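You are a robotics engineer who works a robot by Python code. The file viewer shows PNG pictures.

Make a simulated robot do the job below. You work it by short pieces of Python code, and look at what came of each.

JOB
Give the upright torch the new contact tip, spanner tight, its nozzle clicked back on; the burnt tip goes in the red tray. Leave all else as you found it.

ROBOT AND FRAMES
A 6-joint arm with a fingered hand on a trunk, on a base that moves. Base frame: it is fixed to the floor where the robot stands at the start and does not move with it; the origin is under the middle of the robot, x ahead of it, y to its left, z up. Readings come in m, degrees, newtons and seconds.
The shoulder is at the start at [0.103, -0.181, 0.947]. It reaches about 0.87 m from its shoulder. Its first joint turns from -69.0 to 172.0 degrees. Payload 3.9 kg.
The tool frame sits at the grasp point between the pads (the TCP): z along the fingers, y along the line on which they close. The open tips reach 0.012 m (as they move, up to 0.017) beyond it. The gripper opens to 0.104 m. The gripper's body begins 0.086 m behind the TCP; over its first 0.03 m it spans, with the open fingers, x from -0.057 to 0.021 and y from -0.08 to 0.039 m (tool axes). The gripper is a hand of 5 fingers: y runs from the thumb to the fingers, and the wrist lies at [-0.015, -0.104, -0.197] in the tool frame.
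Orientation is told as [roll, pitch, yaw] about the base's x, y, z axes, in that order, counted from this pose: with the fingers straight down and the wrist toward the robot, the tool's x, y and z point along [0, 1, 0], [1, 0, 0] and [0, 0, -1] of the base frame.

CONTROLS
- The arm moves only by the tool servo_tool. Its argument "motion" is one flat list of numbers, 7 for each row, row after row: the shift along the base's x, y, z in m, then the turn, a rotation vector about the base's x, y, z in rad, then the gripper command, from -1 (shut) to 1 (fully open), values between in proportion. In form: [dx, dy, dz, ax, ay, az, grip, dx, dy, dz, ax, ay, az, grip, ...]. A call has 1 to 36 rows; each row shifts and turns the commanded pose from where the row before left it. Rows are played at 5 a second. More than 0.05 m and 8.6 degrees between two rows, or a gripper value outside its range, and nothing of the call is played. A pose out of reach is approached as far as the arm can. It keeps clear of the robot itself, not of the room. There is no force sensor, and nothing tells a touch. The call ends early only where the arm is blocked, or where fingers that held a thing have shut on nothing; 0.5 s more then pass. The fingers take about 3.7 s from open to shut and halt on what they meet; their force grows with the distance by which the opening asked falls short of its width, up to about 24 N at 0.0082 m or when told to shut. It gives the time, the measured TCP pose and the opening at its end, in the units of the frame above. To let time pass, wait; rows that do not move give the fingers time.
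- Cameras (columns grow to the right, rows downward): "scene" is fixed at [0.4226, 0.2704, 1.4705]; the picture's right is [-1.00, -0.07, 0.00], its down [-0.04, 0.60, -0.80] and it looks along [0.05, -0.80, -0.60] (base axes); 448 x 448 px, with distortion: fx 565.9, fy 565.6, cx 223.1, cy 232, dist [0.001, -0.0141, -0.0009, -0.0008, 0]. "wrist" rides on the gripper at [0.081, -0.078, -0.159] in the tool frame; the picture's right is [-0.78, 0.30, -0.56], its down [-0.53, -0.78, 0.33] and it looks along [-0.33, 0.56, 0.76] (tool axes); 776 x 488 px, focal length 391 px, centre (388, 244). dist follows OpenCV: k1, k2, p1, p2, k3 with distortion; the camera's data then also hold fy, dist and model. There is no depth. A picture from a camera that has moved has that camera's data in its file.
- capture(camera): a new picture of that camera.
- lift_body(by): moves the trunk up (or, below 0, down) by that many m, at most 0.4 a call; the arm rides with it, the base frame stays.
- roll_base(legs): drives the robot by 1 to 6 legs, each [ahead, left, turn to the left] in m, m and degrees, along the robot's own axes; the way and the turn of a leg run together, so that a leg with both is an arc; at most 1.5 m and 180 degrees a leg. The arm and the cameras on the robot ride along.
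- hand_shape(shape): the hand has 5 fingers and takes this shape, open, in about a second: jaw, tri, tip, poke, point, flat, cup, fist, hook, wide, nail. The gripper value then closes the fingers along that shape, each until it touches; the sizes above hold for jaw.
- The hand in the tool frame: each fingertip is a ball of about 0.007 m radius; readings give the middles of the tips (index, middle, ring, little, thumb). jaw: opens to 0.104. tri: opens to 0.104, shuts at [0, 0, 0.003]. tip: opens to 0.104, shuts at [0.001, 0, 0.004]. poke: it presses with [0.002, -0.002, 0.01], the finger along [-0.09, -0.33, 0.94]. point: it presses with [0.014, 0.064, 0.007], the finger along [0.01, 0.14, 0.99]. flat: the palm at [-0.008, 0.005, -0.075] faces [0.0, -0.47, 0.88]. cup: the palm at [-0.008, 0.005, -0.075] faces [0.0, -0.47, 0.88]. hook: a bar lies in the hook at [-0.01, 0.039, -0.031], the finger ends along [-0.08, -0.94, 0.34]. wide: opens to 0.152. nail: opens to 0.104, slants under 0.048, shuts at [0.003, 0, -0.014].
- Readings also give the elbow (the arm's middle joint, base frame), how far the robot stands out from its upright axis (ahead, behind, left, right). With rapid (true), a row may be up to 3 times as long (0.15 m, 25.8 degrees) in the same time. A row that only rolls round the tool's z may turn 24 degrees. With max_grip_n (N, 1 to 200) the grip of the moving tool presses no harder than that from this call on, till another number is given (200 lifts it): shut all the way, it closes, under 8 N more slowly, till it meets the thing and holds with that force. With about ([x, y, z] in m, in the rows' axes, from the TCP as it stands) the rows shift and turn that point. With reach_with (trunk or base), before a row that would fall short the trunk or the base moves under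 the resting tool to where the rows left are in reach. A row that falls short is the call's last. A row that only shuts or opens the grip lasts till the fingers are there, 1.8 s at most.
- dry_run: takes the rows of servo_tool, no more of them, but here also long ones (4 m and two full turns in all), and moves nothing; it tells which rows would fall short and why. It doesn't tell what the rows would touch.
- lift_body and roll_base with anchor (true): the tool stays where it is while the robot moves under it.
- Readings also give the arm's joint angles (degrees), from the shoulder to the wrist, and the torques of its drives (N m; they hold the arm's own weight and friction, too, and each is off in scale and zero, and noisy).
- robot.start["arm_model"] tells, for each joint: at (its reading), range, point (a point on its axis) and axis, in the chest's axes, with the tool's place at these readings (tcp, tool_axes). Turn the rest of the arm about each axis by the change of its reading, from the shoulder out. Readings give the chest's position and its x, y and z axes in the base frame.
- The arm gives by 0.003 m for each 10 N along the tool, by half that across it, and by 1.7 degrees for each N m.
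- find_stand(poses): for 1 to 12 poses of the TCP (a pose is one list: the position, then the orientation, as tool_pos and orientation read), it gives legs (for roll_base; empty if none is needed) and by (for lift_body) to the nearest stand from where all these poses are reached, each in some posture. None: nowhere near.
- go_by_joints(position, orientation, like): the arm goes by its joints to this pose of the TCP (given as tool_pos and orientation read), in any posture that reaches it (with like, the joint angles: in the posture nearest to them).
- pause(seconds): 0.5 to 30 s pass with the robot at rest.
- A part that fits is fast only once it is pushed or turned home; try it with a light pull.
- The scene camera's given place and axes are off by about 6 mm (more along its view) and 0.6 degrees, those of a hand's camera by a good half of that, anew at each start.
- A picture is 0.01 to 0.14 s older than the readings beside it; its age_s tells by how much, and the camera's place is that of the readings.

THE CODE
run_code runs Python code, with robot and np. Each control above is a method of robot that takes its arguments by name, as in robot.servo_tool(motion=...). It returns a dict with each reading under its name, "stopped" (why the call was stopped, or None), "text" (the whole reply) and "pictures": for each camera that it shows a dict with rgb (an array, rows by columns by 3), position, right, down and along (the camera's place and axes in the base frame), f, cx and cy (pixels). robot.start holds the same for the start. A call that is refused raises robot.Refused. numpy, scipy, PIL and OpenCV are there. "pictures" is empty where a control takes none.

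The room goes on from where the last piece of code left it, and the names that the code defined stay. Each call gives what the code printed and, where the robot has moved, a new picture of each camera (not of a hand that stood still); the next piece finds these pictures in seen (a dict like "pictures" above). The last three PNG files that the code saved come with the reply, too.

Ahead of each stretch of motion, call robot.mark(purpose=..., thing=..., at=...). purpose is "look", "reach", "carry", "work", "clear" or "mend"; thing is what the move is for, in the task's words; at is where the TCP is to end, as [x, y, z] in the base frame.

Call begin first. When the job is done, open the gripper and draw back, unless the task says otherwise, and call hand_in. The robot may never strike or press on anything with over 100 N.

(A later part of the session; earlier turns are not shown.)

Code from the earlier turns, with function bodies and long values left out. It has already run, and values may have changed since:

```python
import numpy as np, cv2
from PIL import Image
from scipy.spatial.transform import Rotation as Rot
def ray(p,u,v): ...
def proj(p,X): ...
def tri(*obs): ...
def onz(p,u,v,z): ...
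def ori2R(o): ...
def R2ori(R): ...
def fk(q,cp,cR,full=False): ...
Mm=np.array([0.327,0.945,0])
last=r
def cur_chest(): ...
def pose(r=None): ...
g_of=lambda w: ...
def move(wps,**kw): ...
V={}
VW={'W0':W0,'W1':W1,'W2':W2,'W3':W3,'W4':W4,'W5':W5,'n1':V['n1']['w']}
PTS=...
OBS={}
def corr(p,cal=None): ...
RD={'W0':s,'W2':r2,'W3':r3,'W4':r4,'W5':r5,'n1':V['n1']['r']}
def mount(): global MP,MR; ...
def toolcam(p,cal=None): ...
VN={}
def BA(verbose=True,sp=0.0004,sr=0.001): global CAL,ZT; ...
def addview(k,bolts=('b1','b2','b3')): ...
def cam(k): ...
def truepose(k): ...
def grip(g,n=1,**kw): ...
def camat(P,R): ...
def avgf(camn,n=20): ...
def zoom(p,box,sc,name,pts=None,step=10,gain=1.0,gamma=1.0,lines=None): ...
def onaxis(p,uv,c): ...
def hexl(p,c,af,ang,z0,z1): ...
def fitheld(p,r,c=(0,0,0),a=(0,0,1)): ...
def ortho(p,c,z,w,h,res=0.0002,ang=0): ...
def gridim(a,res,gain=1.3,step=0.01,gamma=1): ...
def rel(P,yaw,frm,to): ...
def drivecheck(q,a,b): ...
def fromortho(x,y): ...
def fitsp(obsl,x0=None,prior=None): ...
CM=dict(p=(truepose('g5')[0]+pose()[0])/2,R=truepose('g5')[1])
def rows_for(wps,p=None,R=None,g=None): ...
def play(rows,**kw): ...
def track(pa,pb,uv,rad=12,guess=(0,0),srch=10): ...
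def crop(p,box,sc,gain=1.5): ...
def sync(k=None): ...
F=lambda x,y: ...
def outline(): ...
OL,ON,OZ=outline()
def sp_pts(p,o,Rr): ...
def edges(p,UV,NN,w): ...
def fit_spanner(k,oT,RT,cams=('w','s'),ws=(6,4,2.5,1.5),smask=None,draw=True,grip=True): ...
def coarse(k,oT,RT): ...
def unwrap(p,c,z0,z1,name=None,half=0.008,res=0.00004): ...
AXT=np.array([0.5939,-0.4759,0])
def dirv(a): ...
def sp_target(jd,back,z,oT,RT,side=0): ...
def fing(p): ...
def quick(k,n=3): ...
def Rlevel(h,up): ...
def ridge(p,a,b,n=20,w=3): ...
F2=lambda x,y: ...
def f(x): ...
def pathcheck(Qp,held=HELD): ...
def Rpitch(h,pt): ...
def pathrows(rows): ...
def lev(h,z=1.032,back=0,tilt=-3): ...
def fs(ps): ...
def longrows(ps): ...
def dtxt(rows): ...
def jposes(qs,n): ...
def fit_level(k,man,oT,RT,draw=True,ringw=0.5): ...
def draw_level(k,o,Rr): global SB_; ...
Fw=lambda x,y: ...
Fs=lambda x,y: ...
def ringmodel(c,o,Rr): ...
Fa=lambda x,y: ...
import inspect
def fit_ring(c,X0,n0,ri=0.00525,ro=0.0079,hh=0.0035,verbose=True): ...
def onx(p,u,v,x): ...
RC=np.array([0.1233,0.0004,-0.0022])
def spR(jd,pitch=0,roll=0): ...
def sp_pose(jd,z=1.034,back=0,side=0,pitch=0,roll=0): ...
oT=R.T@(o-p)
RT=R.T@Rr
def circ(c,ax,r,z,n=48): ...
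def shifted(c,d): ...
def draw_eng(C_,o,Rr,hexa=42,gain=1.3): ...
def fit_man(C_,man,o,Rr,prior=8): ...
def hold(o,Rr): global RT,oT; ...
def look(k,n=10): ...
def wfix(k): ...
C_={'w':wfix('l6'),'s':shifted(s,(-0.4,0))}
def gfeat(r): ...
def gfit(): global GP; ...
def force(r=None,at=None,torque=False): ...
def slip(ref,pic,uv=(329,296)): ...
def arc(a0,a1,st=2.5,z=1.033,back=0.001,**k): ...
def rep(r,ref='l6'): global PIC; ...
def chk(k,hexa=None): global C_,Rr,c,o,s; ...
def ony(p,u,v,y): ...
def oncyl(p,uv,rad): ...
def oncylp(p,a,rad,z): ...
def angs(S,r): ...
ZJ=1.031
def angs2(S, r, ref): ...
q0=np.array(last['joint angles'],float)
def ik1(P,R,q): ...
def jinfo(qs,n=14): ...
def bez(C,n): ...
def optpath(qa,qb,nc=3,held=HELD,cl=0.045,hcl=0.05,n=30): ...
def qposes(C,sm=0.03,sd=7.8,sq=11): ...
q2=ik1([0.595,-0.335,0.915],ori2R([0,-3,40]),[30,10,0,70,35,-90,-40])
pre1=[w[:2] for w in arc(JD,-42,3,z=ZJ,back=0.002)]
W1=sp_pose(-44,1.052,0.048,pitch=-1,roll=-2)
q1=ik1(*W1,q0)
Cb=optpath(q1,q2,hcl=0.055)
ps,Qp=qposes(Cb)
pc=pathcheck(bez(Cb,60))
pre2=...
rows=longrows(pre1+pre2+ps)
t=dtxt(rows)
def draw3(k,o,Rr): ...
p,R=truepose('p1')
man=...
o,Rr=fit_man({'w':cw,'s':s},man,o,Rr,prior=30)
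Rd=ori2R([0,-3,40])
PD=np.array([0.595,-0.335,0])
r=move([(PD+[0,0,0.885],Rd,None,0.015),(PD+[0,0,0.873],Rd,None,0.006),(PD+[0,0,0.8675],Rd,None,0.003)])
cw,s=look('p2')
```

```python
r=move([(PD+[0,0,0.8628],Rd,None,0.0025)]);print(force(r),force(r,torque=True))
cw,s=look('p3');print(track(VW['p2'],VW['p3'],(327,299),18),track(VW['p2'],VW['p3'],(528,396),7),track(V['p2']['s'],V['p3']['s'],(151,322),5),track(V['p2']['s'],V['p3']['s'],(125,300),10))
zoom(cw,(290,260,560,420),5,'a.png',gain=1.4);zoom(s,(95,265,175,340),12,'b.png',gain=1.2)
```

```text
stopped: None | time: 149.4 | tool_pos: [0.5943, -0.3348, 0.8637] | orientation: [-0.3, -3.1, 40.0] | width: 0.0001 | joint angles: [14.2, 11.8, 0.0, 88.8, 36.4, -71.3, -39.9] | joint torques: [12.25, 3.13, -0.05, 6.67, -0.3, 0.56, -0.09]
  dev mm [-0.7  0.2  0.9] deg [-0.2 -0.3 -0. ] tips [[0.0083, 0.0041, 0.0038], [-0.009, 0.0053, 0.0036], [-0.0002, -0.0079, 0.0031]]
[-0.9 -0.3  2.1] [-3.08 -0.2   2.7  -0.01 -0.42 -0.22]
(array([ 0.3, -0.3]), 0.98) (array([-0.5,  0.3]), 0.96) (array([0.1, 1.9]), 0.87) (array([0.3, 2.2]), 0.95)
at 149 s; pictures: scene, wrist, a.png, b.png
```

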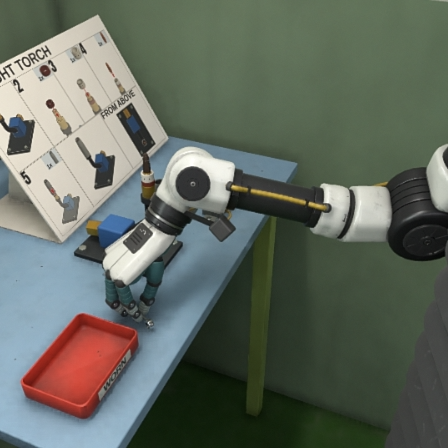

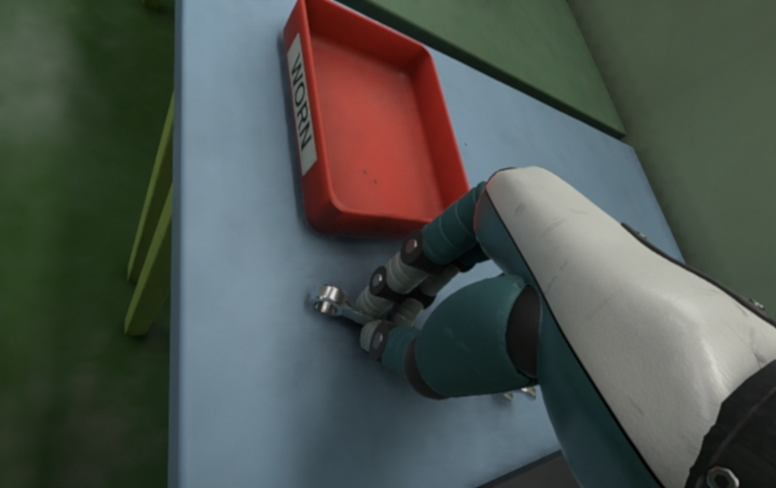

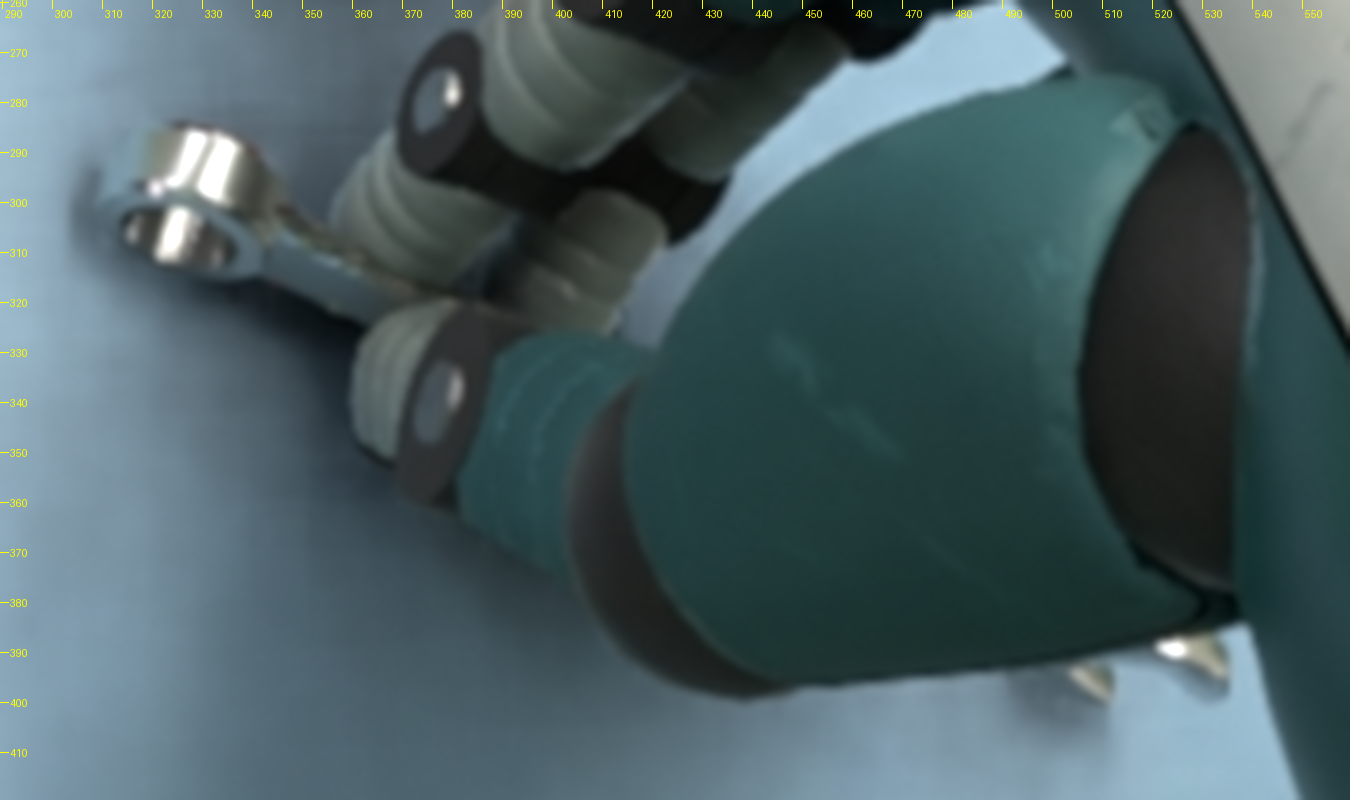

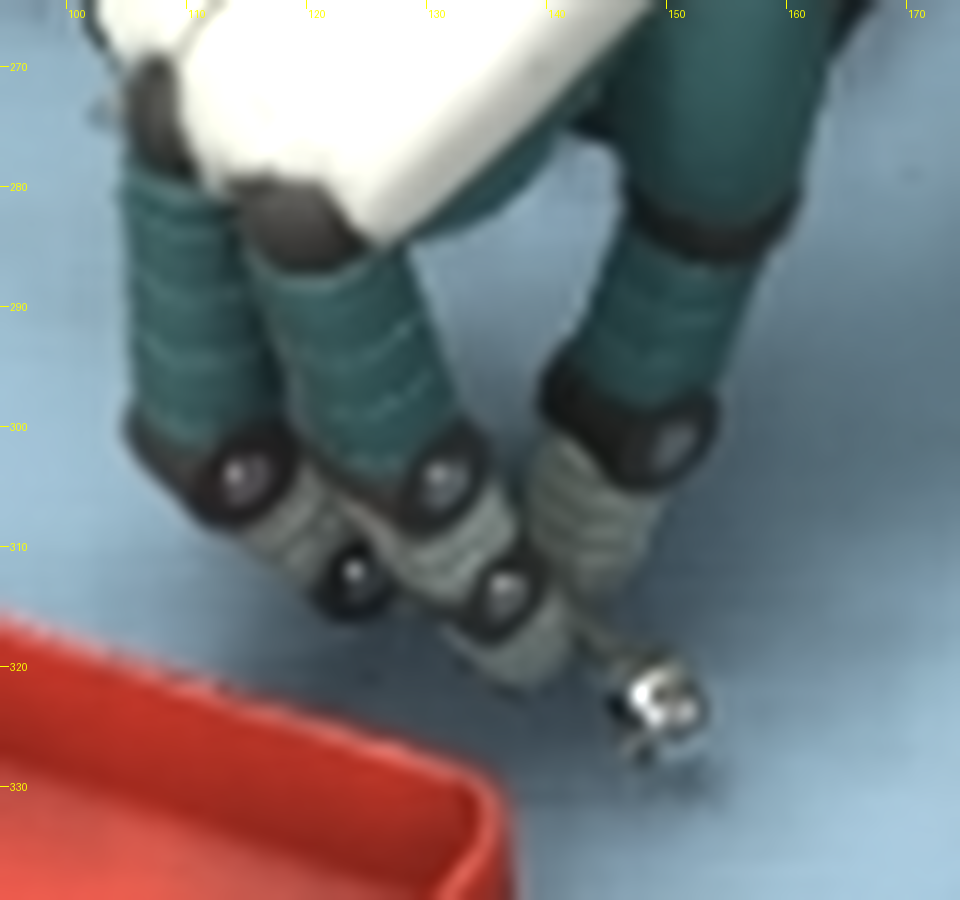

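```python
p,R=truepose('p3')
for nm,a,b in(('PIP',(411.5,245),(131,304.3)),('DIP',(377,280),(136.3,314)),('thumbIP',(378,340),(150.5,301))):
    X,e=tri((cw,*a),(s,*b));print(nm,X,e,'m',(X@Mm).round(4),'tool',(R.T@(X-p)).round(4))
print('rim m',[(onz(s,u,v,0.882)@Mm).round(4) for u,v in((110,321.5),(125,326))],[(onz(cw,u,v,0.882)@Mm).round(4) for u,v in((360,215),(400,221))])
c=cur_chest();q0=np.array(last['joint angles'],float);off=fk(q0,*c)[0]-CM['p'];off0=-off;print(off)
q=q0
for yw in list(range(40,131,10))+[None]+list(range(40,-151,-10)):
    if yw is None:q=q0;continue
    try:q=ik1(AXT+[0,0,1.046],ori2R([0,0,yw]),q);pc=pathcheck(q[None]);print(yw,q.round(),{k:pc[k] for k in('card','wall')})
    except AssertionError:print(yw,'no')
```

```text
PIP [ 0.5964 -0.311   0.9022] [np.float64(0.0005), np.float64(0.0005)] m -0.0989 tool [ 0.0162  0.0201 -0.0374]
DIP [ 0.5921 -0.3172  0.8767] [np.float64(0.0005), np.float64(0.0005)] m -0.1061 tool [ 0.0143  0.0115 -0.0123]
thumbIP [ 0.5749 -0.3404  0.8821] [np.float64(0.0004), np.float64(0.0004)] m -0.1337 tool [ 0.0075 -0.0162 -0.0191]
rim m [np.float64(-0.0743), np.float64(-0.0752)] [np.float64(-0.0767), np.float64(-0.0771)]
[-0.00249807  0.00090245  0.00321933]
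40 [ 24.  41.   0.  98.  62. -87. -28.] {'card': 0.213, 'wall': 0.226}
50 [ 28.  40.   0.  93.  67. -92. -39.] {'card': 0.215, 'wall': 0.234}
60 [ 32.  39.   0.  87.  70. -98. -50.] {'card': 0.217, 'wall': 0.247}
70 [  36.   37.    0.   81.   70. -104.  -60.] {'card': 0.22, 'wall': 0.262}
80 [  41.   34.    0.   75.   69. -111.  -71.] {'card': 0.223, 'wall': 0.28}
90 [  45.   32.    0.   68.   66. -117.  -81.] {'card': 0.226, 'wall': 0.299}
100 [  50.   29.    0.   61.   61. -122.  -93.] {'card': 0.229, 'wall': 0.305}
110 [  55.   26.    0.   54.   54. -127. -105.] {'card': 0.228, 'wall': 0.301}
120 [  59.   23.    0.   46.   46. -130. -118.] {'card': 0.22, 'wall': 0.3}
130 [  64.   21.    0.   37.   36. -131. -132.] {'card': 0.213, 'wall': 0.303}
40 [ 24.  41.   0.  98.  62. -87. -28.] {'card': 0.213, 'wall': 0.226}
30 [ 21.  41.   0. 102.  56. -84. -17.] {'card': 0.213, 'wall': 0.223}
20 [ 19.  39.   0. 105.  48. -83.  -6.] {'card': 0.212, 'wall': 0.227}
10 [ 18.  36.   0. 107.  39. -85.   3.] {'card': 0.213, 'wall': 0.239}
0 [ 18.  33.   0. 108.  30. -87.  11.] {'card': 0.214, 'wall': 0.257}
-10 [ 19.  28.   0. 109.  20. -90.  18.] {'card': 0.216, 'wall': 0.28}
-20 [ 20.  23.   0. 108.  10. -93.  24.] {'card': 0.218, 'wall': 0.307}
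-30 [ 22.  19.   0. 106.   0. -95.  30.] {'card': 0.221, 'wall': 0.333}
-40 [ 23.  15.   0. 103.  -9. -98.  36.] {'card': 0.225, 'wall': 0.357}
-50 [  26.   12.    0.  100.  -16. -100.   42.] {'card': 0.228, 'wall': 0.372}
-60 [  28.    9.    0.   96.  -23. -102.   49.] {'card': 0.232, 'wall': 0.371}
-70 [  30.    8.    0.   92.  -29. -105.   57.] {'card': 0.236, 'wall': 0.37}
-80 [  33.    6.    0.   87.  -33. -108.   65.] {'card': 0.24, 'wall': 0.371}
-90 [  36.    6.    0.   81.  -35. -112.   73.] {'card': 0.244, 'wall': 0.372}
-100 [  39.    5.    0.   76.  -36. -116.   82.] {'card': 0.243, 'wall': 0.374}
-110 [  42.    5.    0.   70.  -36. -119.   92.] {'card': 0.228, 'wall': 0.377}
-120 [  45.    5.    0.   64.  -35. -123.  102.] {'card': 0.216, 'wall': 0.38}
-130 [  48.    6.    0.   58.  -31. -126.  112.] {'card': 0.206, 'wall': 0.383}
-140 [  52.    7.    0.   52.  -27. -129.  123.] {'card': 0.201, 'wall': 0.383}
-150 [  55.    8.    0.   46.  -22. -131.  134.] {'card': 0.199, 'wall': 0.383}
at 149 s; pictures: none, as the robot has not moved
```

```python
PUT=(CM['p'].copy(),CM['R'].copy())
robot.mark(purpose='clear',thing='spanner',at=[0.595,-0.335,0.91])
rows=[[0,0,0,0,0,0,g_of(0.022)]]+rows_for([(PD+[0,0,0.880],Rd,None,0.006),(PD+[0,0,0.91],Rd,None,0.015)],g=g_of(0.022)).tolist()
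r=play(rows);cw,s=look('p4');print(r['fingertips'])
zoom(cw,(230,260,500,440),5,'a.png',gain=1.4);zoom(s,(90,260,170,340),12,'b.png',gain=1.2)
```

```text
stopped: None | time: 152.0 | tool_pos: [0.5927, -0.3364, 0.9101] | orientation: [-0.4, -3.0, 40.1] | width: 0.022 | joint angles: [14.9, 13.2, 0.0, 96.0, 36.5, -77.7, -35.1] | joint torques: [12.93, 4.02, -0.13, 7.06, -0.23, 0.59, -0.04]
  dev mm [-2.3 -1.4  0.1] deg [-0.3 -0.3  0.1] tips [[0.0077, 0.018, 0.0039], [-0.0085, 0.0182, 0.0038], [0.0009, -0.0193, 0.0031]]
[[0.0077, 0.018, 0.0039], [-0.0085, 0.0182, 0.0038], [-0.0258, -0.007, -0.0554], [-0.0363, -0.0078, -0.0621], [0.0009, -0.0193, 0.0031]]
at 152 s; pictures: scene, wrist, a.png, b.png
```

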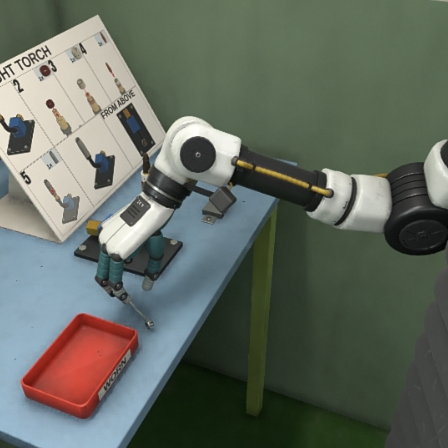

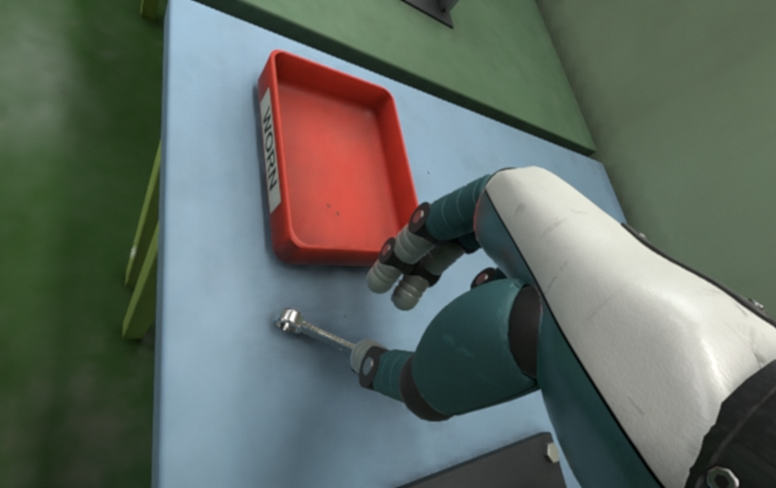

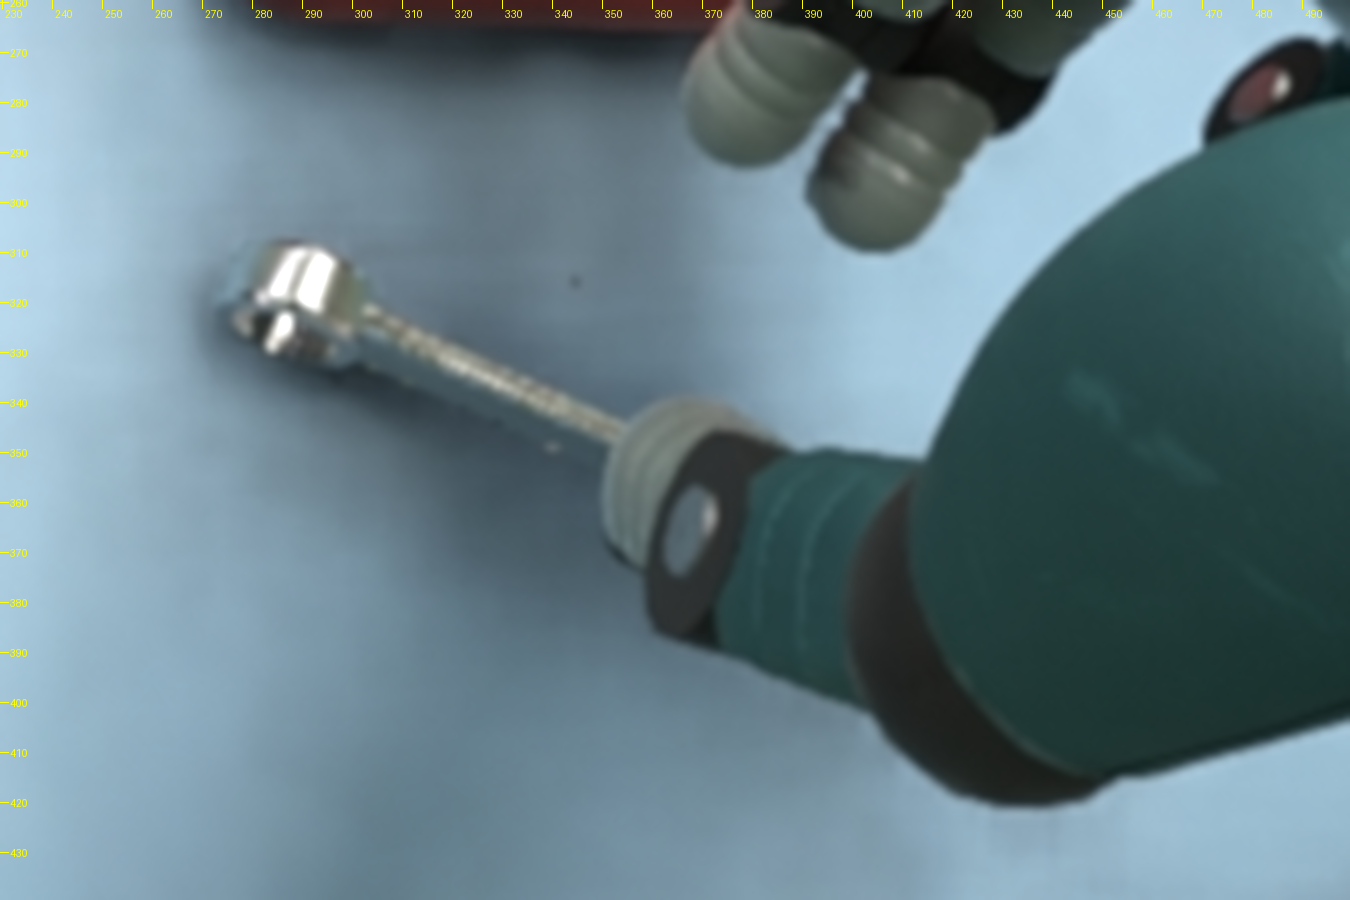

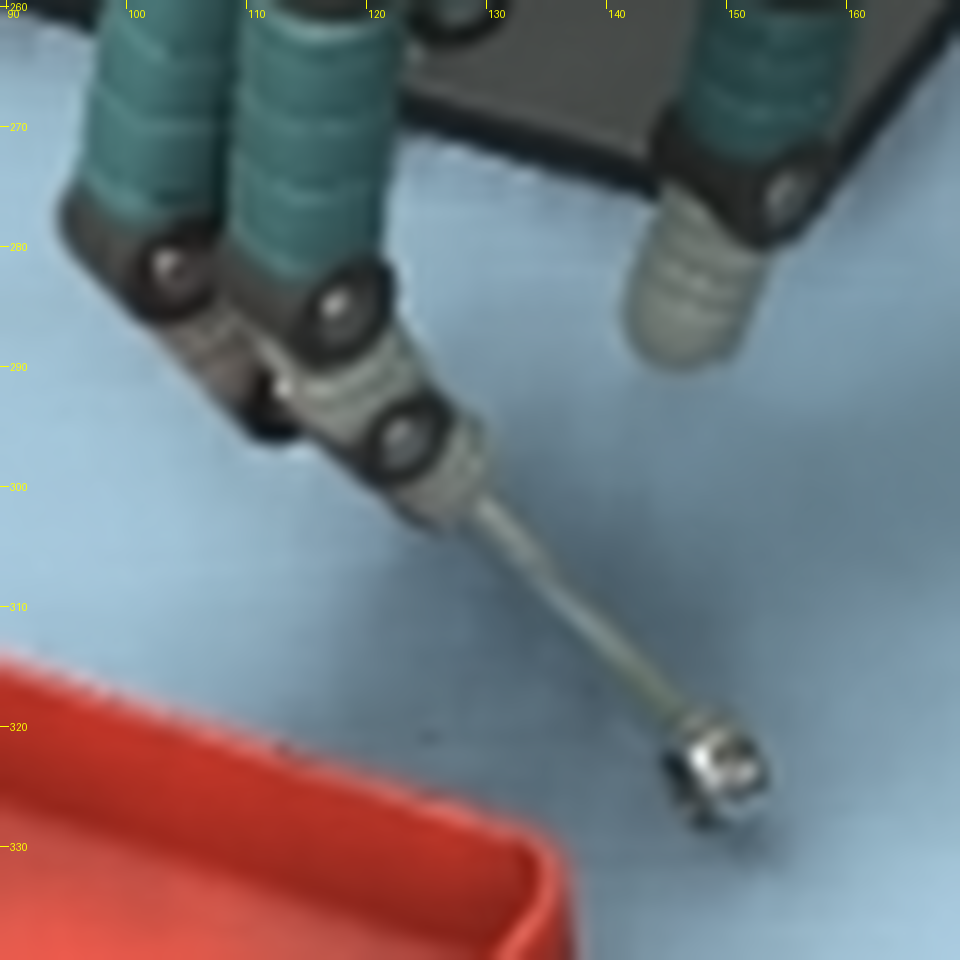

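```python
GV=np.array([-0.0003,0.0012,0]);FING=np.array([[0.008,0.018,0.004],[-0.008,0.018,0.004],[0,-0.019,0.003],[0,0.035,-0.03],[-0.03,0.015,-0.04],[0,-0.035,-0.03]])
def tp(yw,z,ax=None):
    R=ori2R([0,0,yw]);return (AXT if ax is None else ax)*[1,1,0]+[0,0,z]-R@GV,R
def smooth(pts,yaws,n):
    B=bez([np.r_[p,y] for p,y in zip(pts,yaws)],200);S_=np.r_[0,np.cumsum(np.maximum(np.linalg.norm(np.diff(B[:,:3],axis=0),axis=1)/0.03,np.linalg.norm(np.diff(B[:,3:],axis=0),axis=1)/8.0))]
    n=max(n,int(np.ceil(S_[-1])));B=np.array([np.interp(np.linspace(0,S_[-1],n+1)[1:],S_,B[:,j]) for j in range(B.shape[1])]).T
    return [(b[:3],ori2R(b[3:])) for b in B]
ps=smooth([CM['p'],[0.58,-0.33,1.05],[0.61,-0.41,1.14],tp(-80,1.082)[0]],[[0,-3,40],[0,-6,0],[0,-6,-40],[0,0,-80]],10)
rows=longrows(ps);Qp=pathrows(rows);print(len(rows),pathcheck(Qp,FING),Qp.min(0).round(),Qp.max(0).round());t=dtxt(rows);print(t,np.array([p for p,_ in ps[-5:]]).round(3))
if t.startswith('every'):
    robot.mark(purpose='reach',thing='burnt tip',at=tp(-90,1.047)[0].round(3).tolist())
    r=play(rows);cw,s=look('u0')
    def drawtip(k,dz=0,hexa=None,gain=1.6):
        ims=[]
        for cn,hw,sc in(('w',55,7),('s',24,16)):
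            c_=corr(V[k][cn]);u,v=proj(c_,AXT+[0,0,1.038]).astype(int);B=(u-hw,v-hw,u+hw,v+hw)
            L=[proj(c_,[AXT+[0,0,1.0],AXT+[0,0,1.056+dz]]),circ(c_,AXT,0.0105,1.0235),circ(c_,AXT,0.003,1.056+dz)]+([] if hexa is None else hexl(c_,AXT,0.010,hexa,1.0245+dz,1.0385+dz))
            col=[]
            for LL in(None,L):zoom(c_,B,sc,'a.png',gain=gain if cn=='w' else 1.2,gamma=.8,lines=LL,step=5);col.append(np.array(Image.open('a.png'))[:768,:768])
            ims.append(np.hstack(col))
        Image.fromarray(ims[0]).save('a.png');Image.fromarray(ims[1]).save('b.png')
    drawtip('u0',0,-47)
```

```text
16 {'torch': 0.052, 'card': 0.22, 'block': 0.111, 'newtip': 0.262, 'noz': 0.199, 'wall': 0.353, 'table': 0.214, 'held': {'torch': 0.021, 'card': 0.238, 'block': 0.121, 'newtip': 0.25, 'noz': 0.177}, 'minz': 0.934} [  13.    0.    0.   88.  -34. -112.  -26.] [ 36.  13.   0. 115.  32. -79.  62.]
every row is in reach [[ 0.599 -0.425  1.099]
 [ 0.599 -0.438  1.1  ]
 [ 0.598 -0.45   1.097]
 [ 0.596 -0.462  1.091]
 [ 0.594 -0.475  1.082]]
stopped: None | time: 155.7 | tool_pos: [0.5915, -0.4749, 1.0817] | orientation: [0.0, -0.1, -80.2] | width: 0.022 | joint angles: [35.8, 6.2, 0.0, 88.7, -34.3, -112.4, 62.0] | joint torques: [16.65, 2.8, -0.11, 6.03, -1.23, 0.26, 0.0]
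  dev mm [-2.5 -0.2 -0.3] deg [-0.1 -0.  -0.2] tips [[0.0077, 0.018, 0.0039], [-0.0085, 0.0182, 0.0038], [0.0009, -0.0193, 0.0031]]
at 156 s; pictures: scene, wrist, a.png, b.png
```

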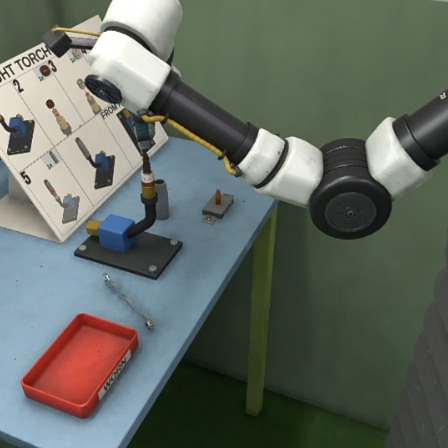

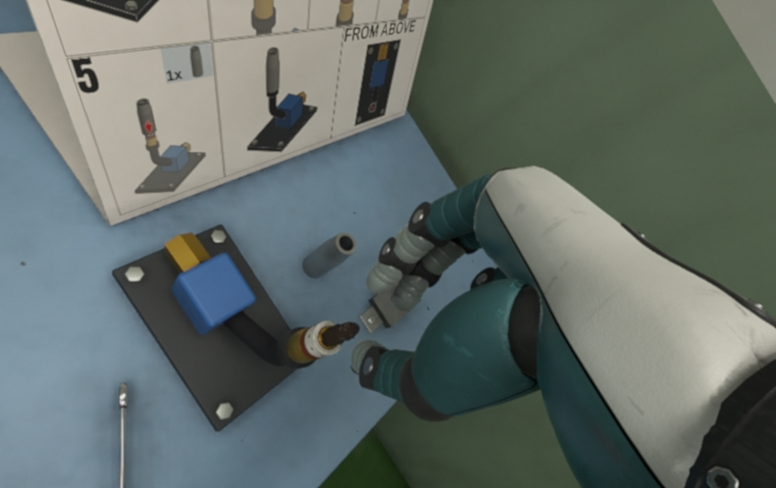

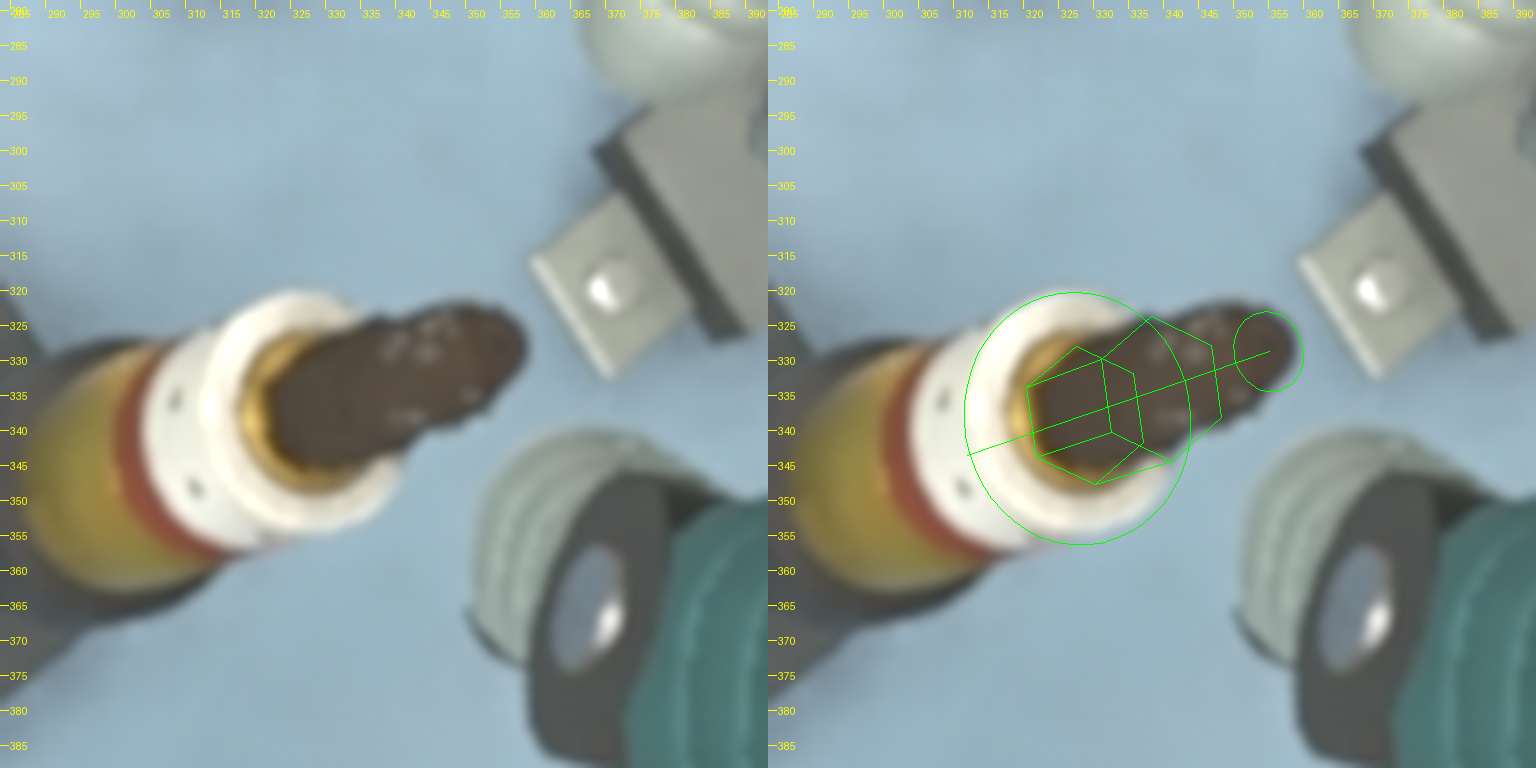

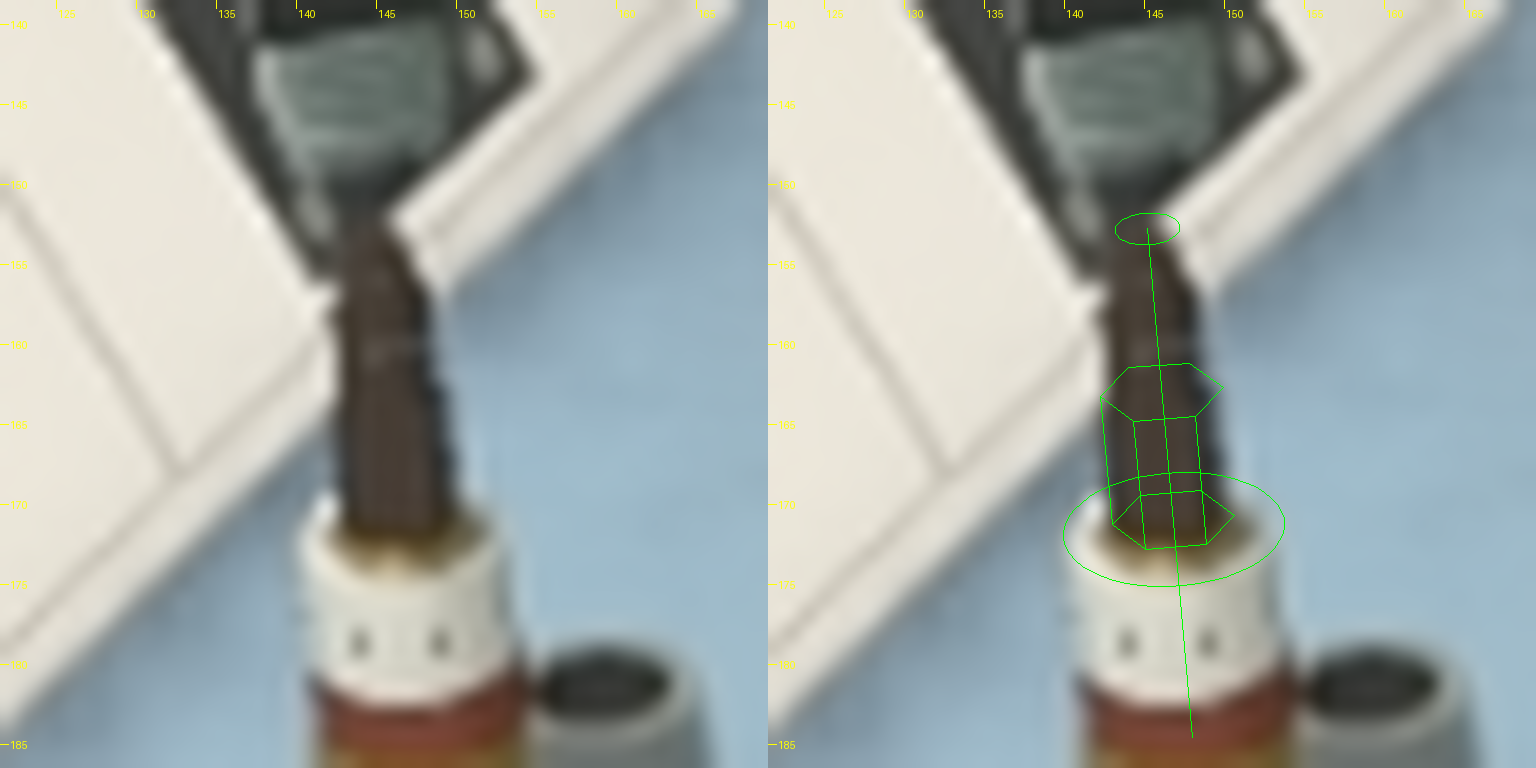

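```python
def inhand(k,uv,zw):
    # world point at height zw seen at uv -> offset from TCP in world axes (commanded orientation)
    tc=toolcam(VW[k]);o_,d=ray(tc,*uv);R=CM['R'];o_=R@o_;d=R@d;zt=(CM['p'][2]+V[k]['r']['tool_pos'][2]+truepose(k)[0][2])/3
    return o_+d*(zw-zt-o_[2])/d[2]
print('tcp by diffuser',AXT-inhand('u0',(327.0,337.3),1.0235),'by nose',AXT-inhand('u0',(354.6,328),1.056),truepose('u0')[0],pose()[0],CM['p'])
addview('u0');BA(False);print(truepose('u0')[0]);cw=cam('u0');print(onz(cw,327,337.3,1.0235),onz(cw,354.6,328,1.056),tri((cw,327,337.3),(corr(V['u0']['s']),146.4,171.7)))
print(tri((cw,345.8,242.3),(corr(V['u0']['s']),159.1,181.5)))
zoom(cw,(60,-10,470,210),4,'c.png',gain=1.2)
```

```text
tcp by diffuser [ 0.59299567 -0.47483772  0.05820884] by nose [ 0.59340869 -0.47452925  0.02570884] [ 0.59374501 -0.47477246  1.08142652] [ 0.5915 -0.4749  1.0817] [ 0.59398706 -0.47466614  1.082     ]
cal [ 0.0173  0.0177  0.0238  0.016  -0.0073  0.0541 -0.0347 -0.0269  0.0032 -0.0406  0.0148  0.0166] sd [0.0004 0.0003 0.0005 0.0005 0.0005 0.0006 0.0014 0.0015 0.0009 0.0014 0.0014 0.001  0.0006] ZT 0.843 cost 301837.4
{'b1': [0.6041, -0.4199, 0.8613], 'b2': [0.5808, -0.4868, 0.8546], 'b3': [0.7287, -0.4676, 0.8577], 'nt': [0.608, -0.4751, 1.045]}
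[ 0.60255463 -0.450313    1.07872065]
[ 0.5979 -0.4574  1.0235] [ 0.5962 -0.4568  1.056 ] (array([ 0.6023, -0.4547,  1.0242]), [np.float64(0.0045), np.float64(0.0045)])
(array([ 0.6084, -0.5775,  0.922 ]), [np.float64(0.0032), np.float64(0.0032)])
at 156 s; pictures: c.png
```

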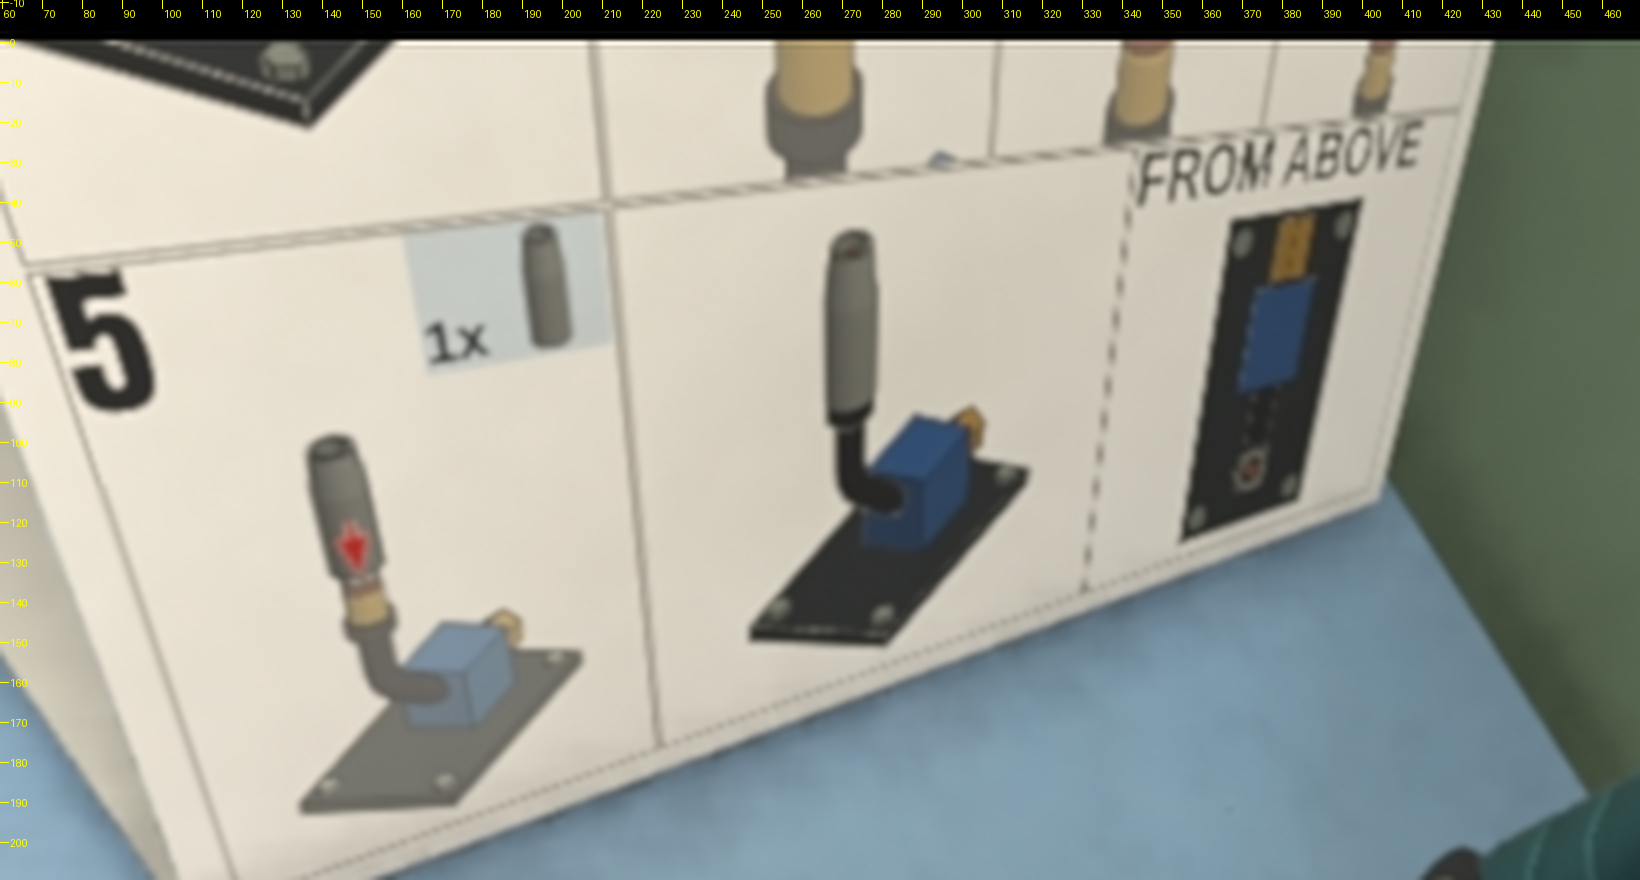

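```python
from collections import Counter
print(Counter(k for k,n in OBS)); print(list(VW))
print({k:(RD[k]['time'],V[k]['r']['time'] if k in V else None) for k in RD})
def getcal(raw,cor):
    M=np.c_[raw['right'],raw['down'],raw['along']];M2=np.c_[cor['right'],cor['down'],cor['along']];return np.r_[np.linalg.solve(M,cor['position']-raw['position']),Rot.from_matrix(np.linalg.solve(M,M2)).as_rotvec()]
CAL_OK=np.r_[getcal(V['l12']['w'],C_['w']),getcal(V['l12']['s'],C_['s'])];print(CAL_OK.round(4))
```

```text
Counter({'W5': 13, 'S': 11, 'W4': 9, 'n1': 8, 'n3': 8, 'c1': 8, 'p2': 8, 't2': 8, 'j2': 8, 'k1': 8, 'l1': 7, 'u0': 7, 'W0': 6, 'W1': 6, 'n2': 6, 'W3': 4, 'p1': 3, 't1': 3, 'g1': 3, 'g6': 3, 'g7': 3, 'g8': 3, 'g9': 3, 'h1': 3, 'h2': 3, 'h3': 3, 'j1': 3, 'k4': 3, 'g2': 2, 'g3': 2, 'g4': 2, 'g5': 2, 'k2': 2, 'k3': 2, 'k5': 2, 'h6': 1, 'h8': 1, 'h9': 1, 'i1': 1, 'i2': 1, 'i4': 1})
['W0', 'W1', 'W2', 'W3', 'W4', 'W5', 'n1', 'S', 'n2', 'n3', 'c1', 'p1', 'p2', 't1', 't2', 'g1', 'g2', 'g3', 'g4', 'g5', 'g6', 'g7', 'g8', 'g9', 'h1', 'h2', 'h3', 'h4', 'h6', 'h7', 'h8', 'h9', 'i1', 'i2', 'i4', 'j1', 'j2', 'q0', 'q1', 'q2', 'k1', 'k2', 'k3', 'k4', 'k5', 'l1', 'l2', 'l3', 'l4', 'l5', 'l6', 'l7', 'l8', 'l9', 'l10', 'l11', 'l12', 'p3', 'p4', 'u0']
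{'W0': (0.0, None), 'W2': (10.8, None), 'W3': (16.7, None), 'W4': (18.8, None), 'W5': (19.7, None), 'n1': (21.4, 21.4), 'n2': (22.7, 22.7), 'n3': (25.0, 25.0), 'c1': (30.7, 30.7), 'p1': (33.0, 146.8), 'p2': (35.9, 148.7), 't1': (37.8, 37.8), 't2': (41.6, 41.6), 'g1': (44.3, 44.3), 'g2': (47.0, 47.0), 'g3': (48.9, 48.9), 'g4': (50.5, 50.5), 'g5': (53.9, 53.9), 'g6': (57.6, 57.6), 'g7': (58.4, 58.4), 'g8': (59.5, 59.5), 'g9': (61.0, 61.0), 'h1': (67.9, 67.9), 'h2': (70.3, 70.3), 'h3': (72.4, 72.4), 'h4': (75.8, 75.8), 'h6': (81.0, 81.0), 'h7': (88.2, 88.2), 'h8': (92.9, 92.9), 'h9': (94.8, 94.8), 'i1': (96.4, 96.4), 'i2': (98.3, 98.3), 'i4': (100.1, 100.1), 'j1': (101.6, 101.6), 'j2': (105.1, 105.1), 'k1': (107.3, 107.3), 'k2': (112.1, 112.1), 'k3': (113.9, 113.9), 'k4': (116.8, 116.8), 'k5': (118.8, 118.8), 'l1': (123.2, 123.2), 'u0': (155.7, 155.7)}
[ 0.0014 -0.0018  0.0041 -0.001  -0.0027  0.003  -0.0056 -0.0092  0.0077 -0.0025  0.0008 -0.0067]
at 156 s; pictures: none, as the robot has not moved
```

```python
for k in('p1','p2'):
    RD.pop(k);VN.pop(k,None)
    for o_ in [o_ for o_ in OBS if o_[0]==k]:OBS.pop(o_)
CAL=CAL_OK.copy();ZT=0.853;mount();print(MP,MR.round(3));BA(False)
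print('tcp by diffuser',AXT-inhand('u0',(327.0,337.3),1.0235),truepose('u0')[0]);cw=cam('u0');s=corr(V['u0']['s']);print(onz(cw,327,337.3,1.0235),onz(cw,354.6,328,1.056),tri((cw,327,337.3),(s,146.4,171.7)))
print(tri((cw,345.8,242.3),(s,159.1,181.5)));print([(n,PTS[n].round(3).tolist()) for n in PTS if n[0]=='s'])
_look=look
def look(k,n=10):
    assert k not in V and k not in VW,k
    return _look(k,n)
```

```text
[ 0.08041408 -0.07745438 -0.15845298] [[-0.776 -0.535 -0.334]
 [ 0.296 -0.777  0.556]
 [-0.557  0.332  0.761]]
cal [ 0.0011 -0.0012  0.0047 -0.0004 -0.0027  0.0027 -0.0049 -0.0088  0.0085 -0.0028 -0.0002 -0.0068] sd [0.0004 0.0003 0.0005 0.0006 0.0005 0.0006 0.0013 0.0014 0.0009 0.0013 0.0013 0.001  0.0006] ZT 0.8516 cost 129.6
{'b1': [0.5897, -0.4336, 0.8655], 'b2': [0.565, -0.5054, 0.8658], 'b3': [0.718, -0.4777, 0.866], 'nt': [0.594, -0.4757, 1.0578]}
tcp by diffuser [ 0.5929201  -0.47523802  0.05818527] [ 0.59403635 -0.47437355  1.08135582]
[ 0.5951 -0.475   1.0235] [ 0.5948 -0.4751  1.056 ] (array([ 0.5947, -0.4754,  1.0226]), [np.float64(0.0002), np.float64(0.0002)])
(array([ 0.6014, -0.6008,  0.9264]), [np.float64(0.0), np.float64(0.0)])
[('s0', [0.752, -0.243, 0.852]), ('s1', [0.886, -0.318, 0.852]), ('s2', [0.916, -0.344, 0.852]), ('s3', [0.749, -0.303, 0.852]), ('s4', [0.779, -0.44, 0.852]), ('s5', [0.613, -0.326, 0.852]), ('s6', [0.579, -0.324, 0.852]), ('s8', [0.536, -0.551, 0.852]), ('s9', [0.601, -0.694, 0.852]), ('s10', [0.45, -0.66, 0.852]), ('s11', [0.464, -0.487, 0.852]), ('s12', [0.809, -0.402, 0.852]), ('s13', [0.416, -0.779, 0.852])]
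at 156 s; pictures: none, as the robot has not moved
```

```python
CAL_NEW=CAL.copy();CAL=CAL_OK.copy();ZT=0.853;VN.clear()
AXH=AXT+[0.001,0.0003,0]
w=[(*tp(-83,1.064,AXH),None,0.012,8),(*tp(-90,1.047,AXH),g_of(0.017),0.008,8)];print(dtxt(rows_for(w)))
move(w);r=grip(-1,1,max_grip_n=9);print(force(r));look('un1');drawtip('un1',0)
```

```text
every row is in reach
stopped: None | time: 157.2 | tool_pos: [0.594, -0.4771, 1.0476] | orientation: [-0.3, -0.2, -90.1] | width: 0.0183 | joint angles: [35.9, 5.2, 0.0, 81.0, -36.2, -111.8, 73.4] | joint torques: [16.84, 2.3, -0.08, 6.15, -1.37, 0.31, 0.01]
  dev mm [-1.2 -2.7  0.6] deg [-0.2  0.3 -0.1] tips [[0.0096, 0.0145, 0.0041], [-0.0091, 0.0152, 0.004], [0.0001, -0.0166, 0.0028]]
stopped: None | time: 158.7 | tool_pos: [0.5937, -0.477, 1.0473] | orientation: [-0.3, -0.2, -90.0] | width: 0.0027 | joint angles: [35.9, 5.2, 0.0, 81.0, -36.1, -111.8, 73.4] | joint torques: [16.61, 3.02, -0.07, 5.76, -1.14, 0.32, 0.01]
  dev mm [-1.5 -2.6  0.3] deg [-0.2  0.3 -0. ] tips [[0.0071, 0.0049, 0.0035], [-0.0094, 0.0072, 0.0036], [0.0003, -0.0101, 0.003]]
[[0.0071, 0.0049, 0.0035], [-0.0094, 0.0072, 0.0036], [-0.0248, -0.0067, -0.0596], [-0.0363, -0.0067, -0.0658], [0.0003, -0.0101, 0.003]]
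[-0.7  1.4  1.5]
at 159 s; pictures: scene, wrist, a.png, b.png
```

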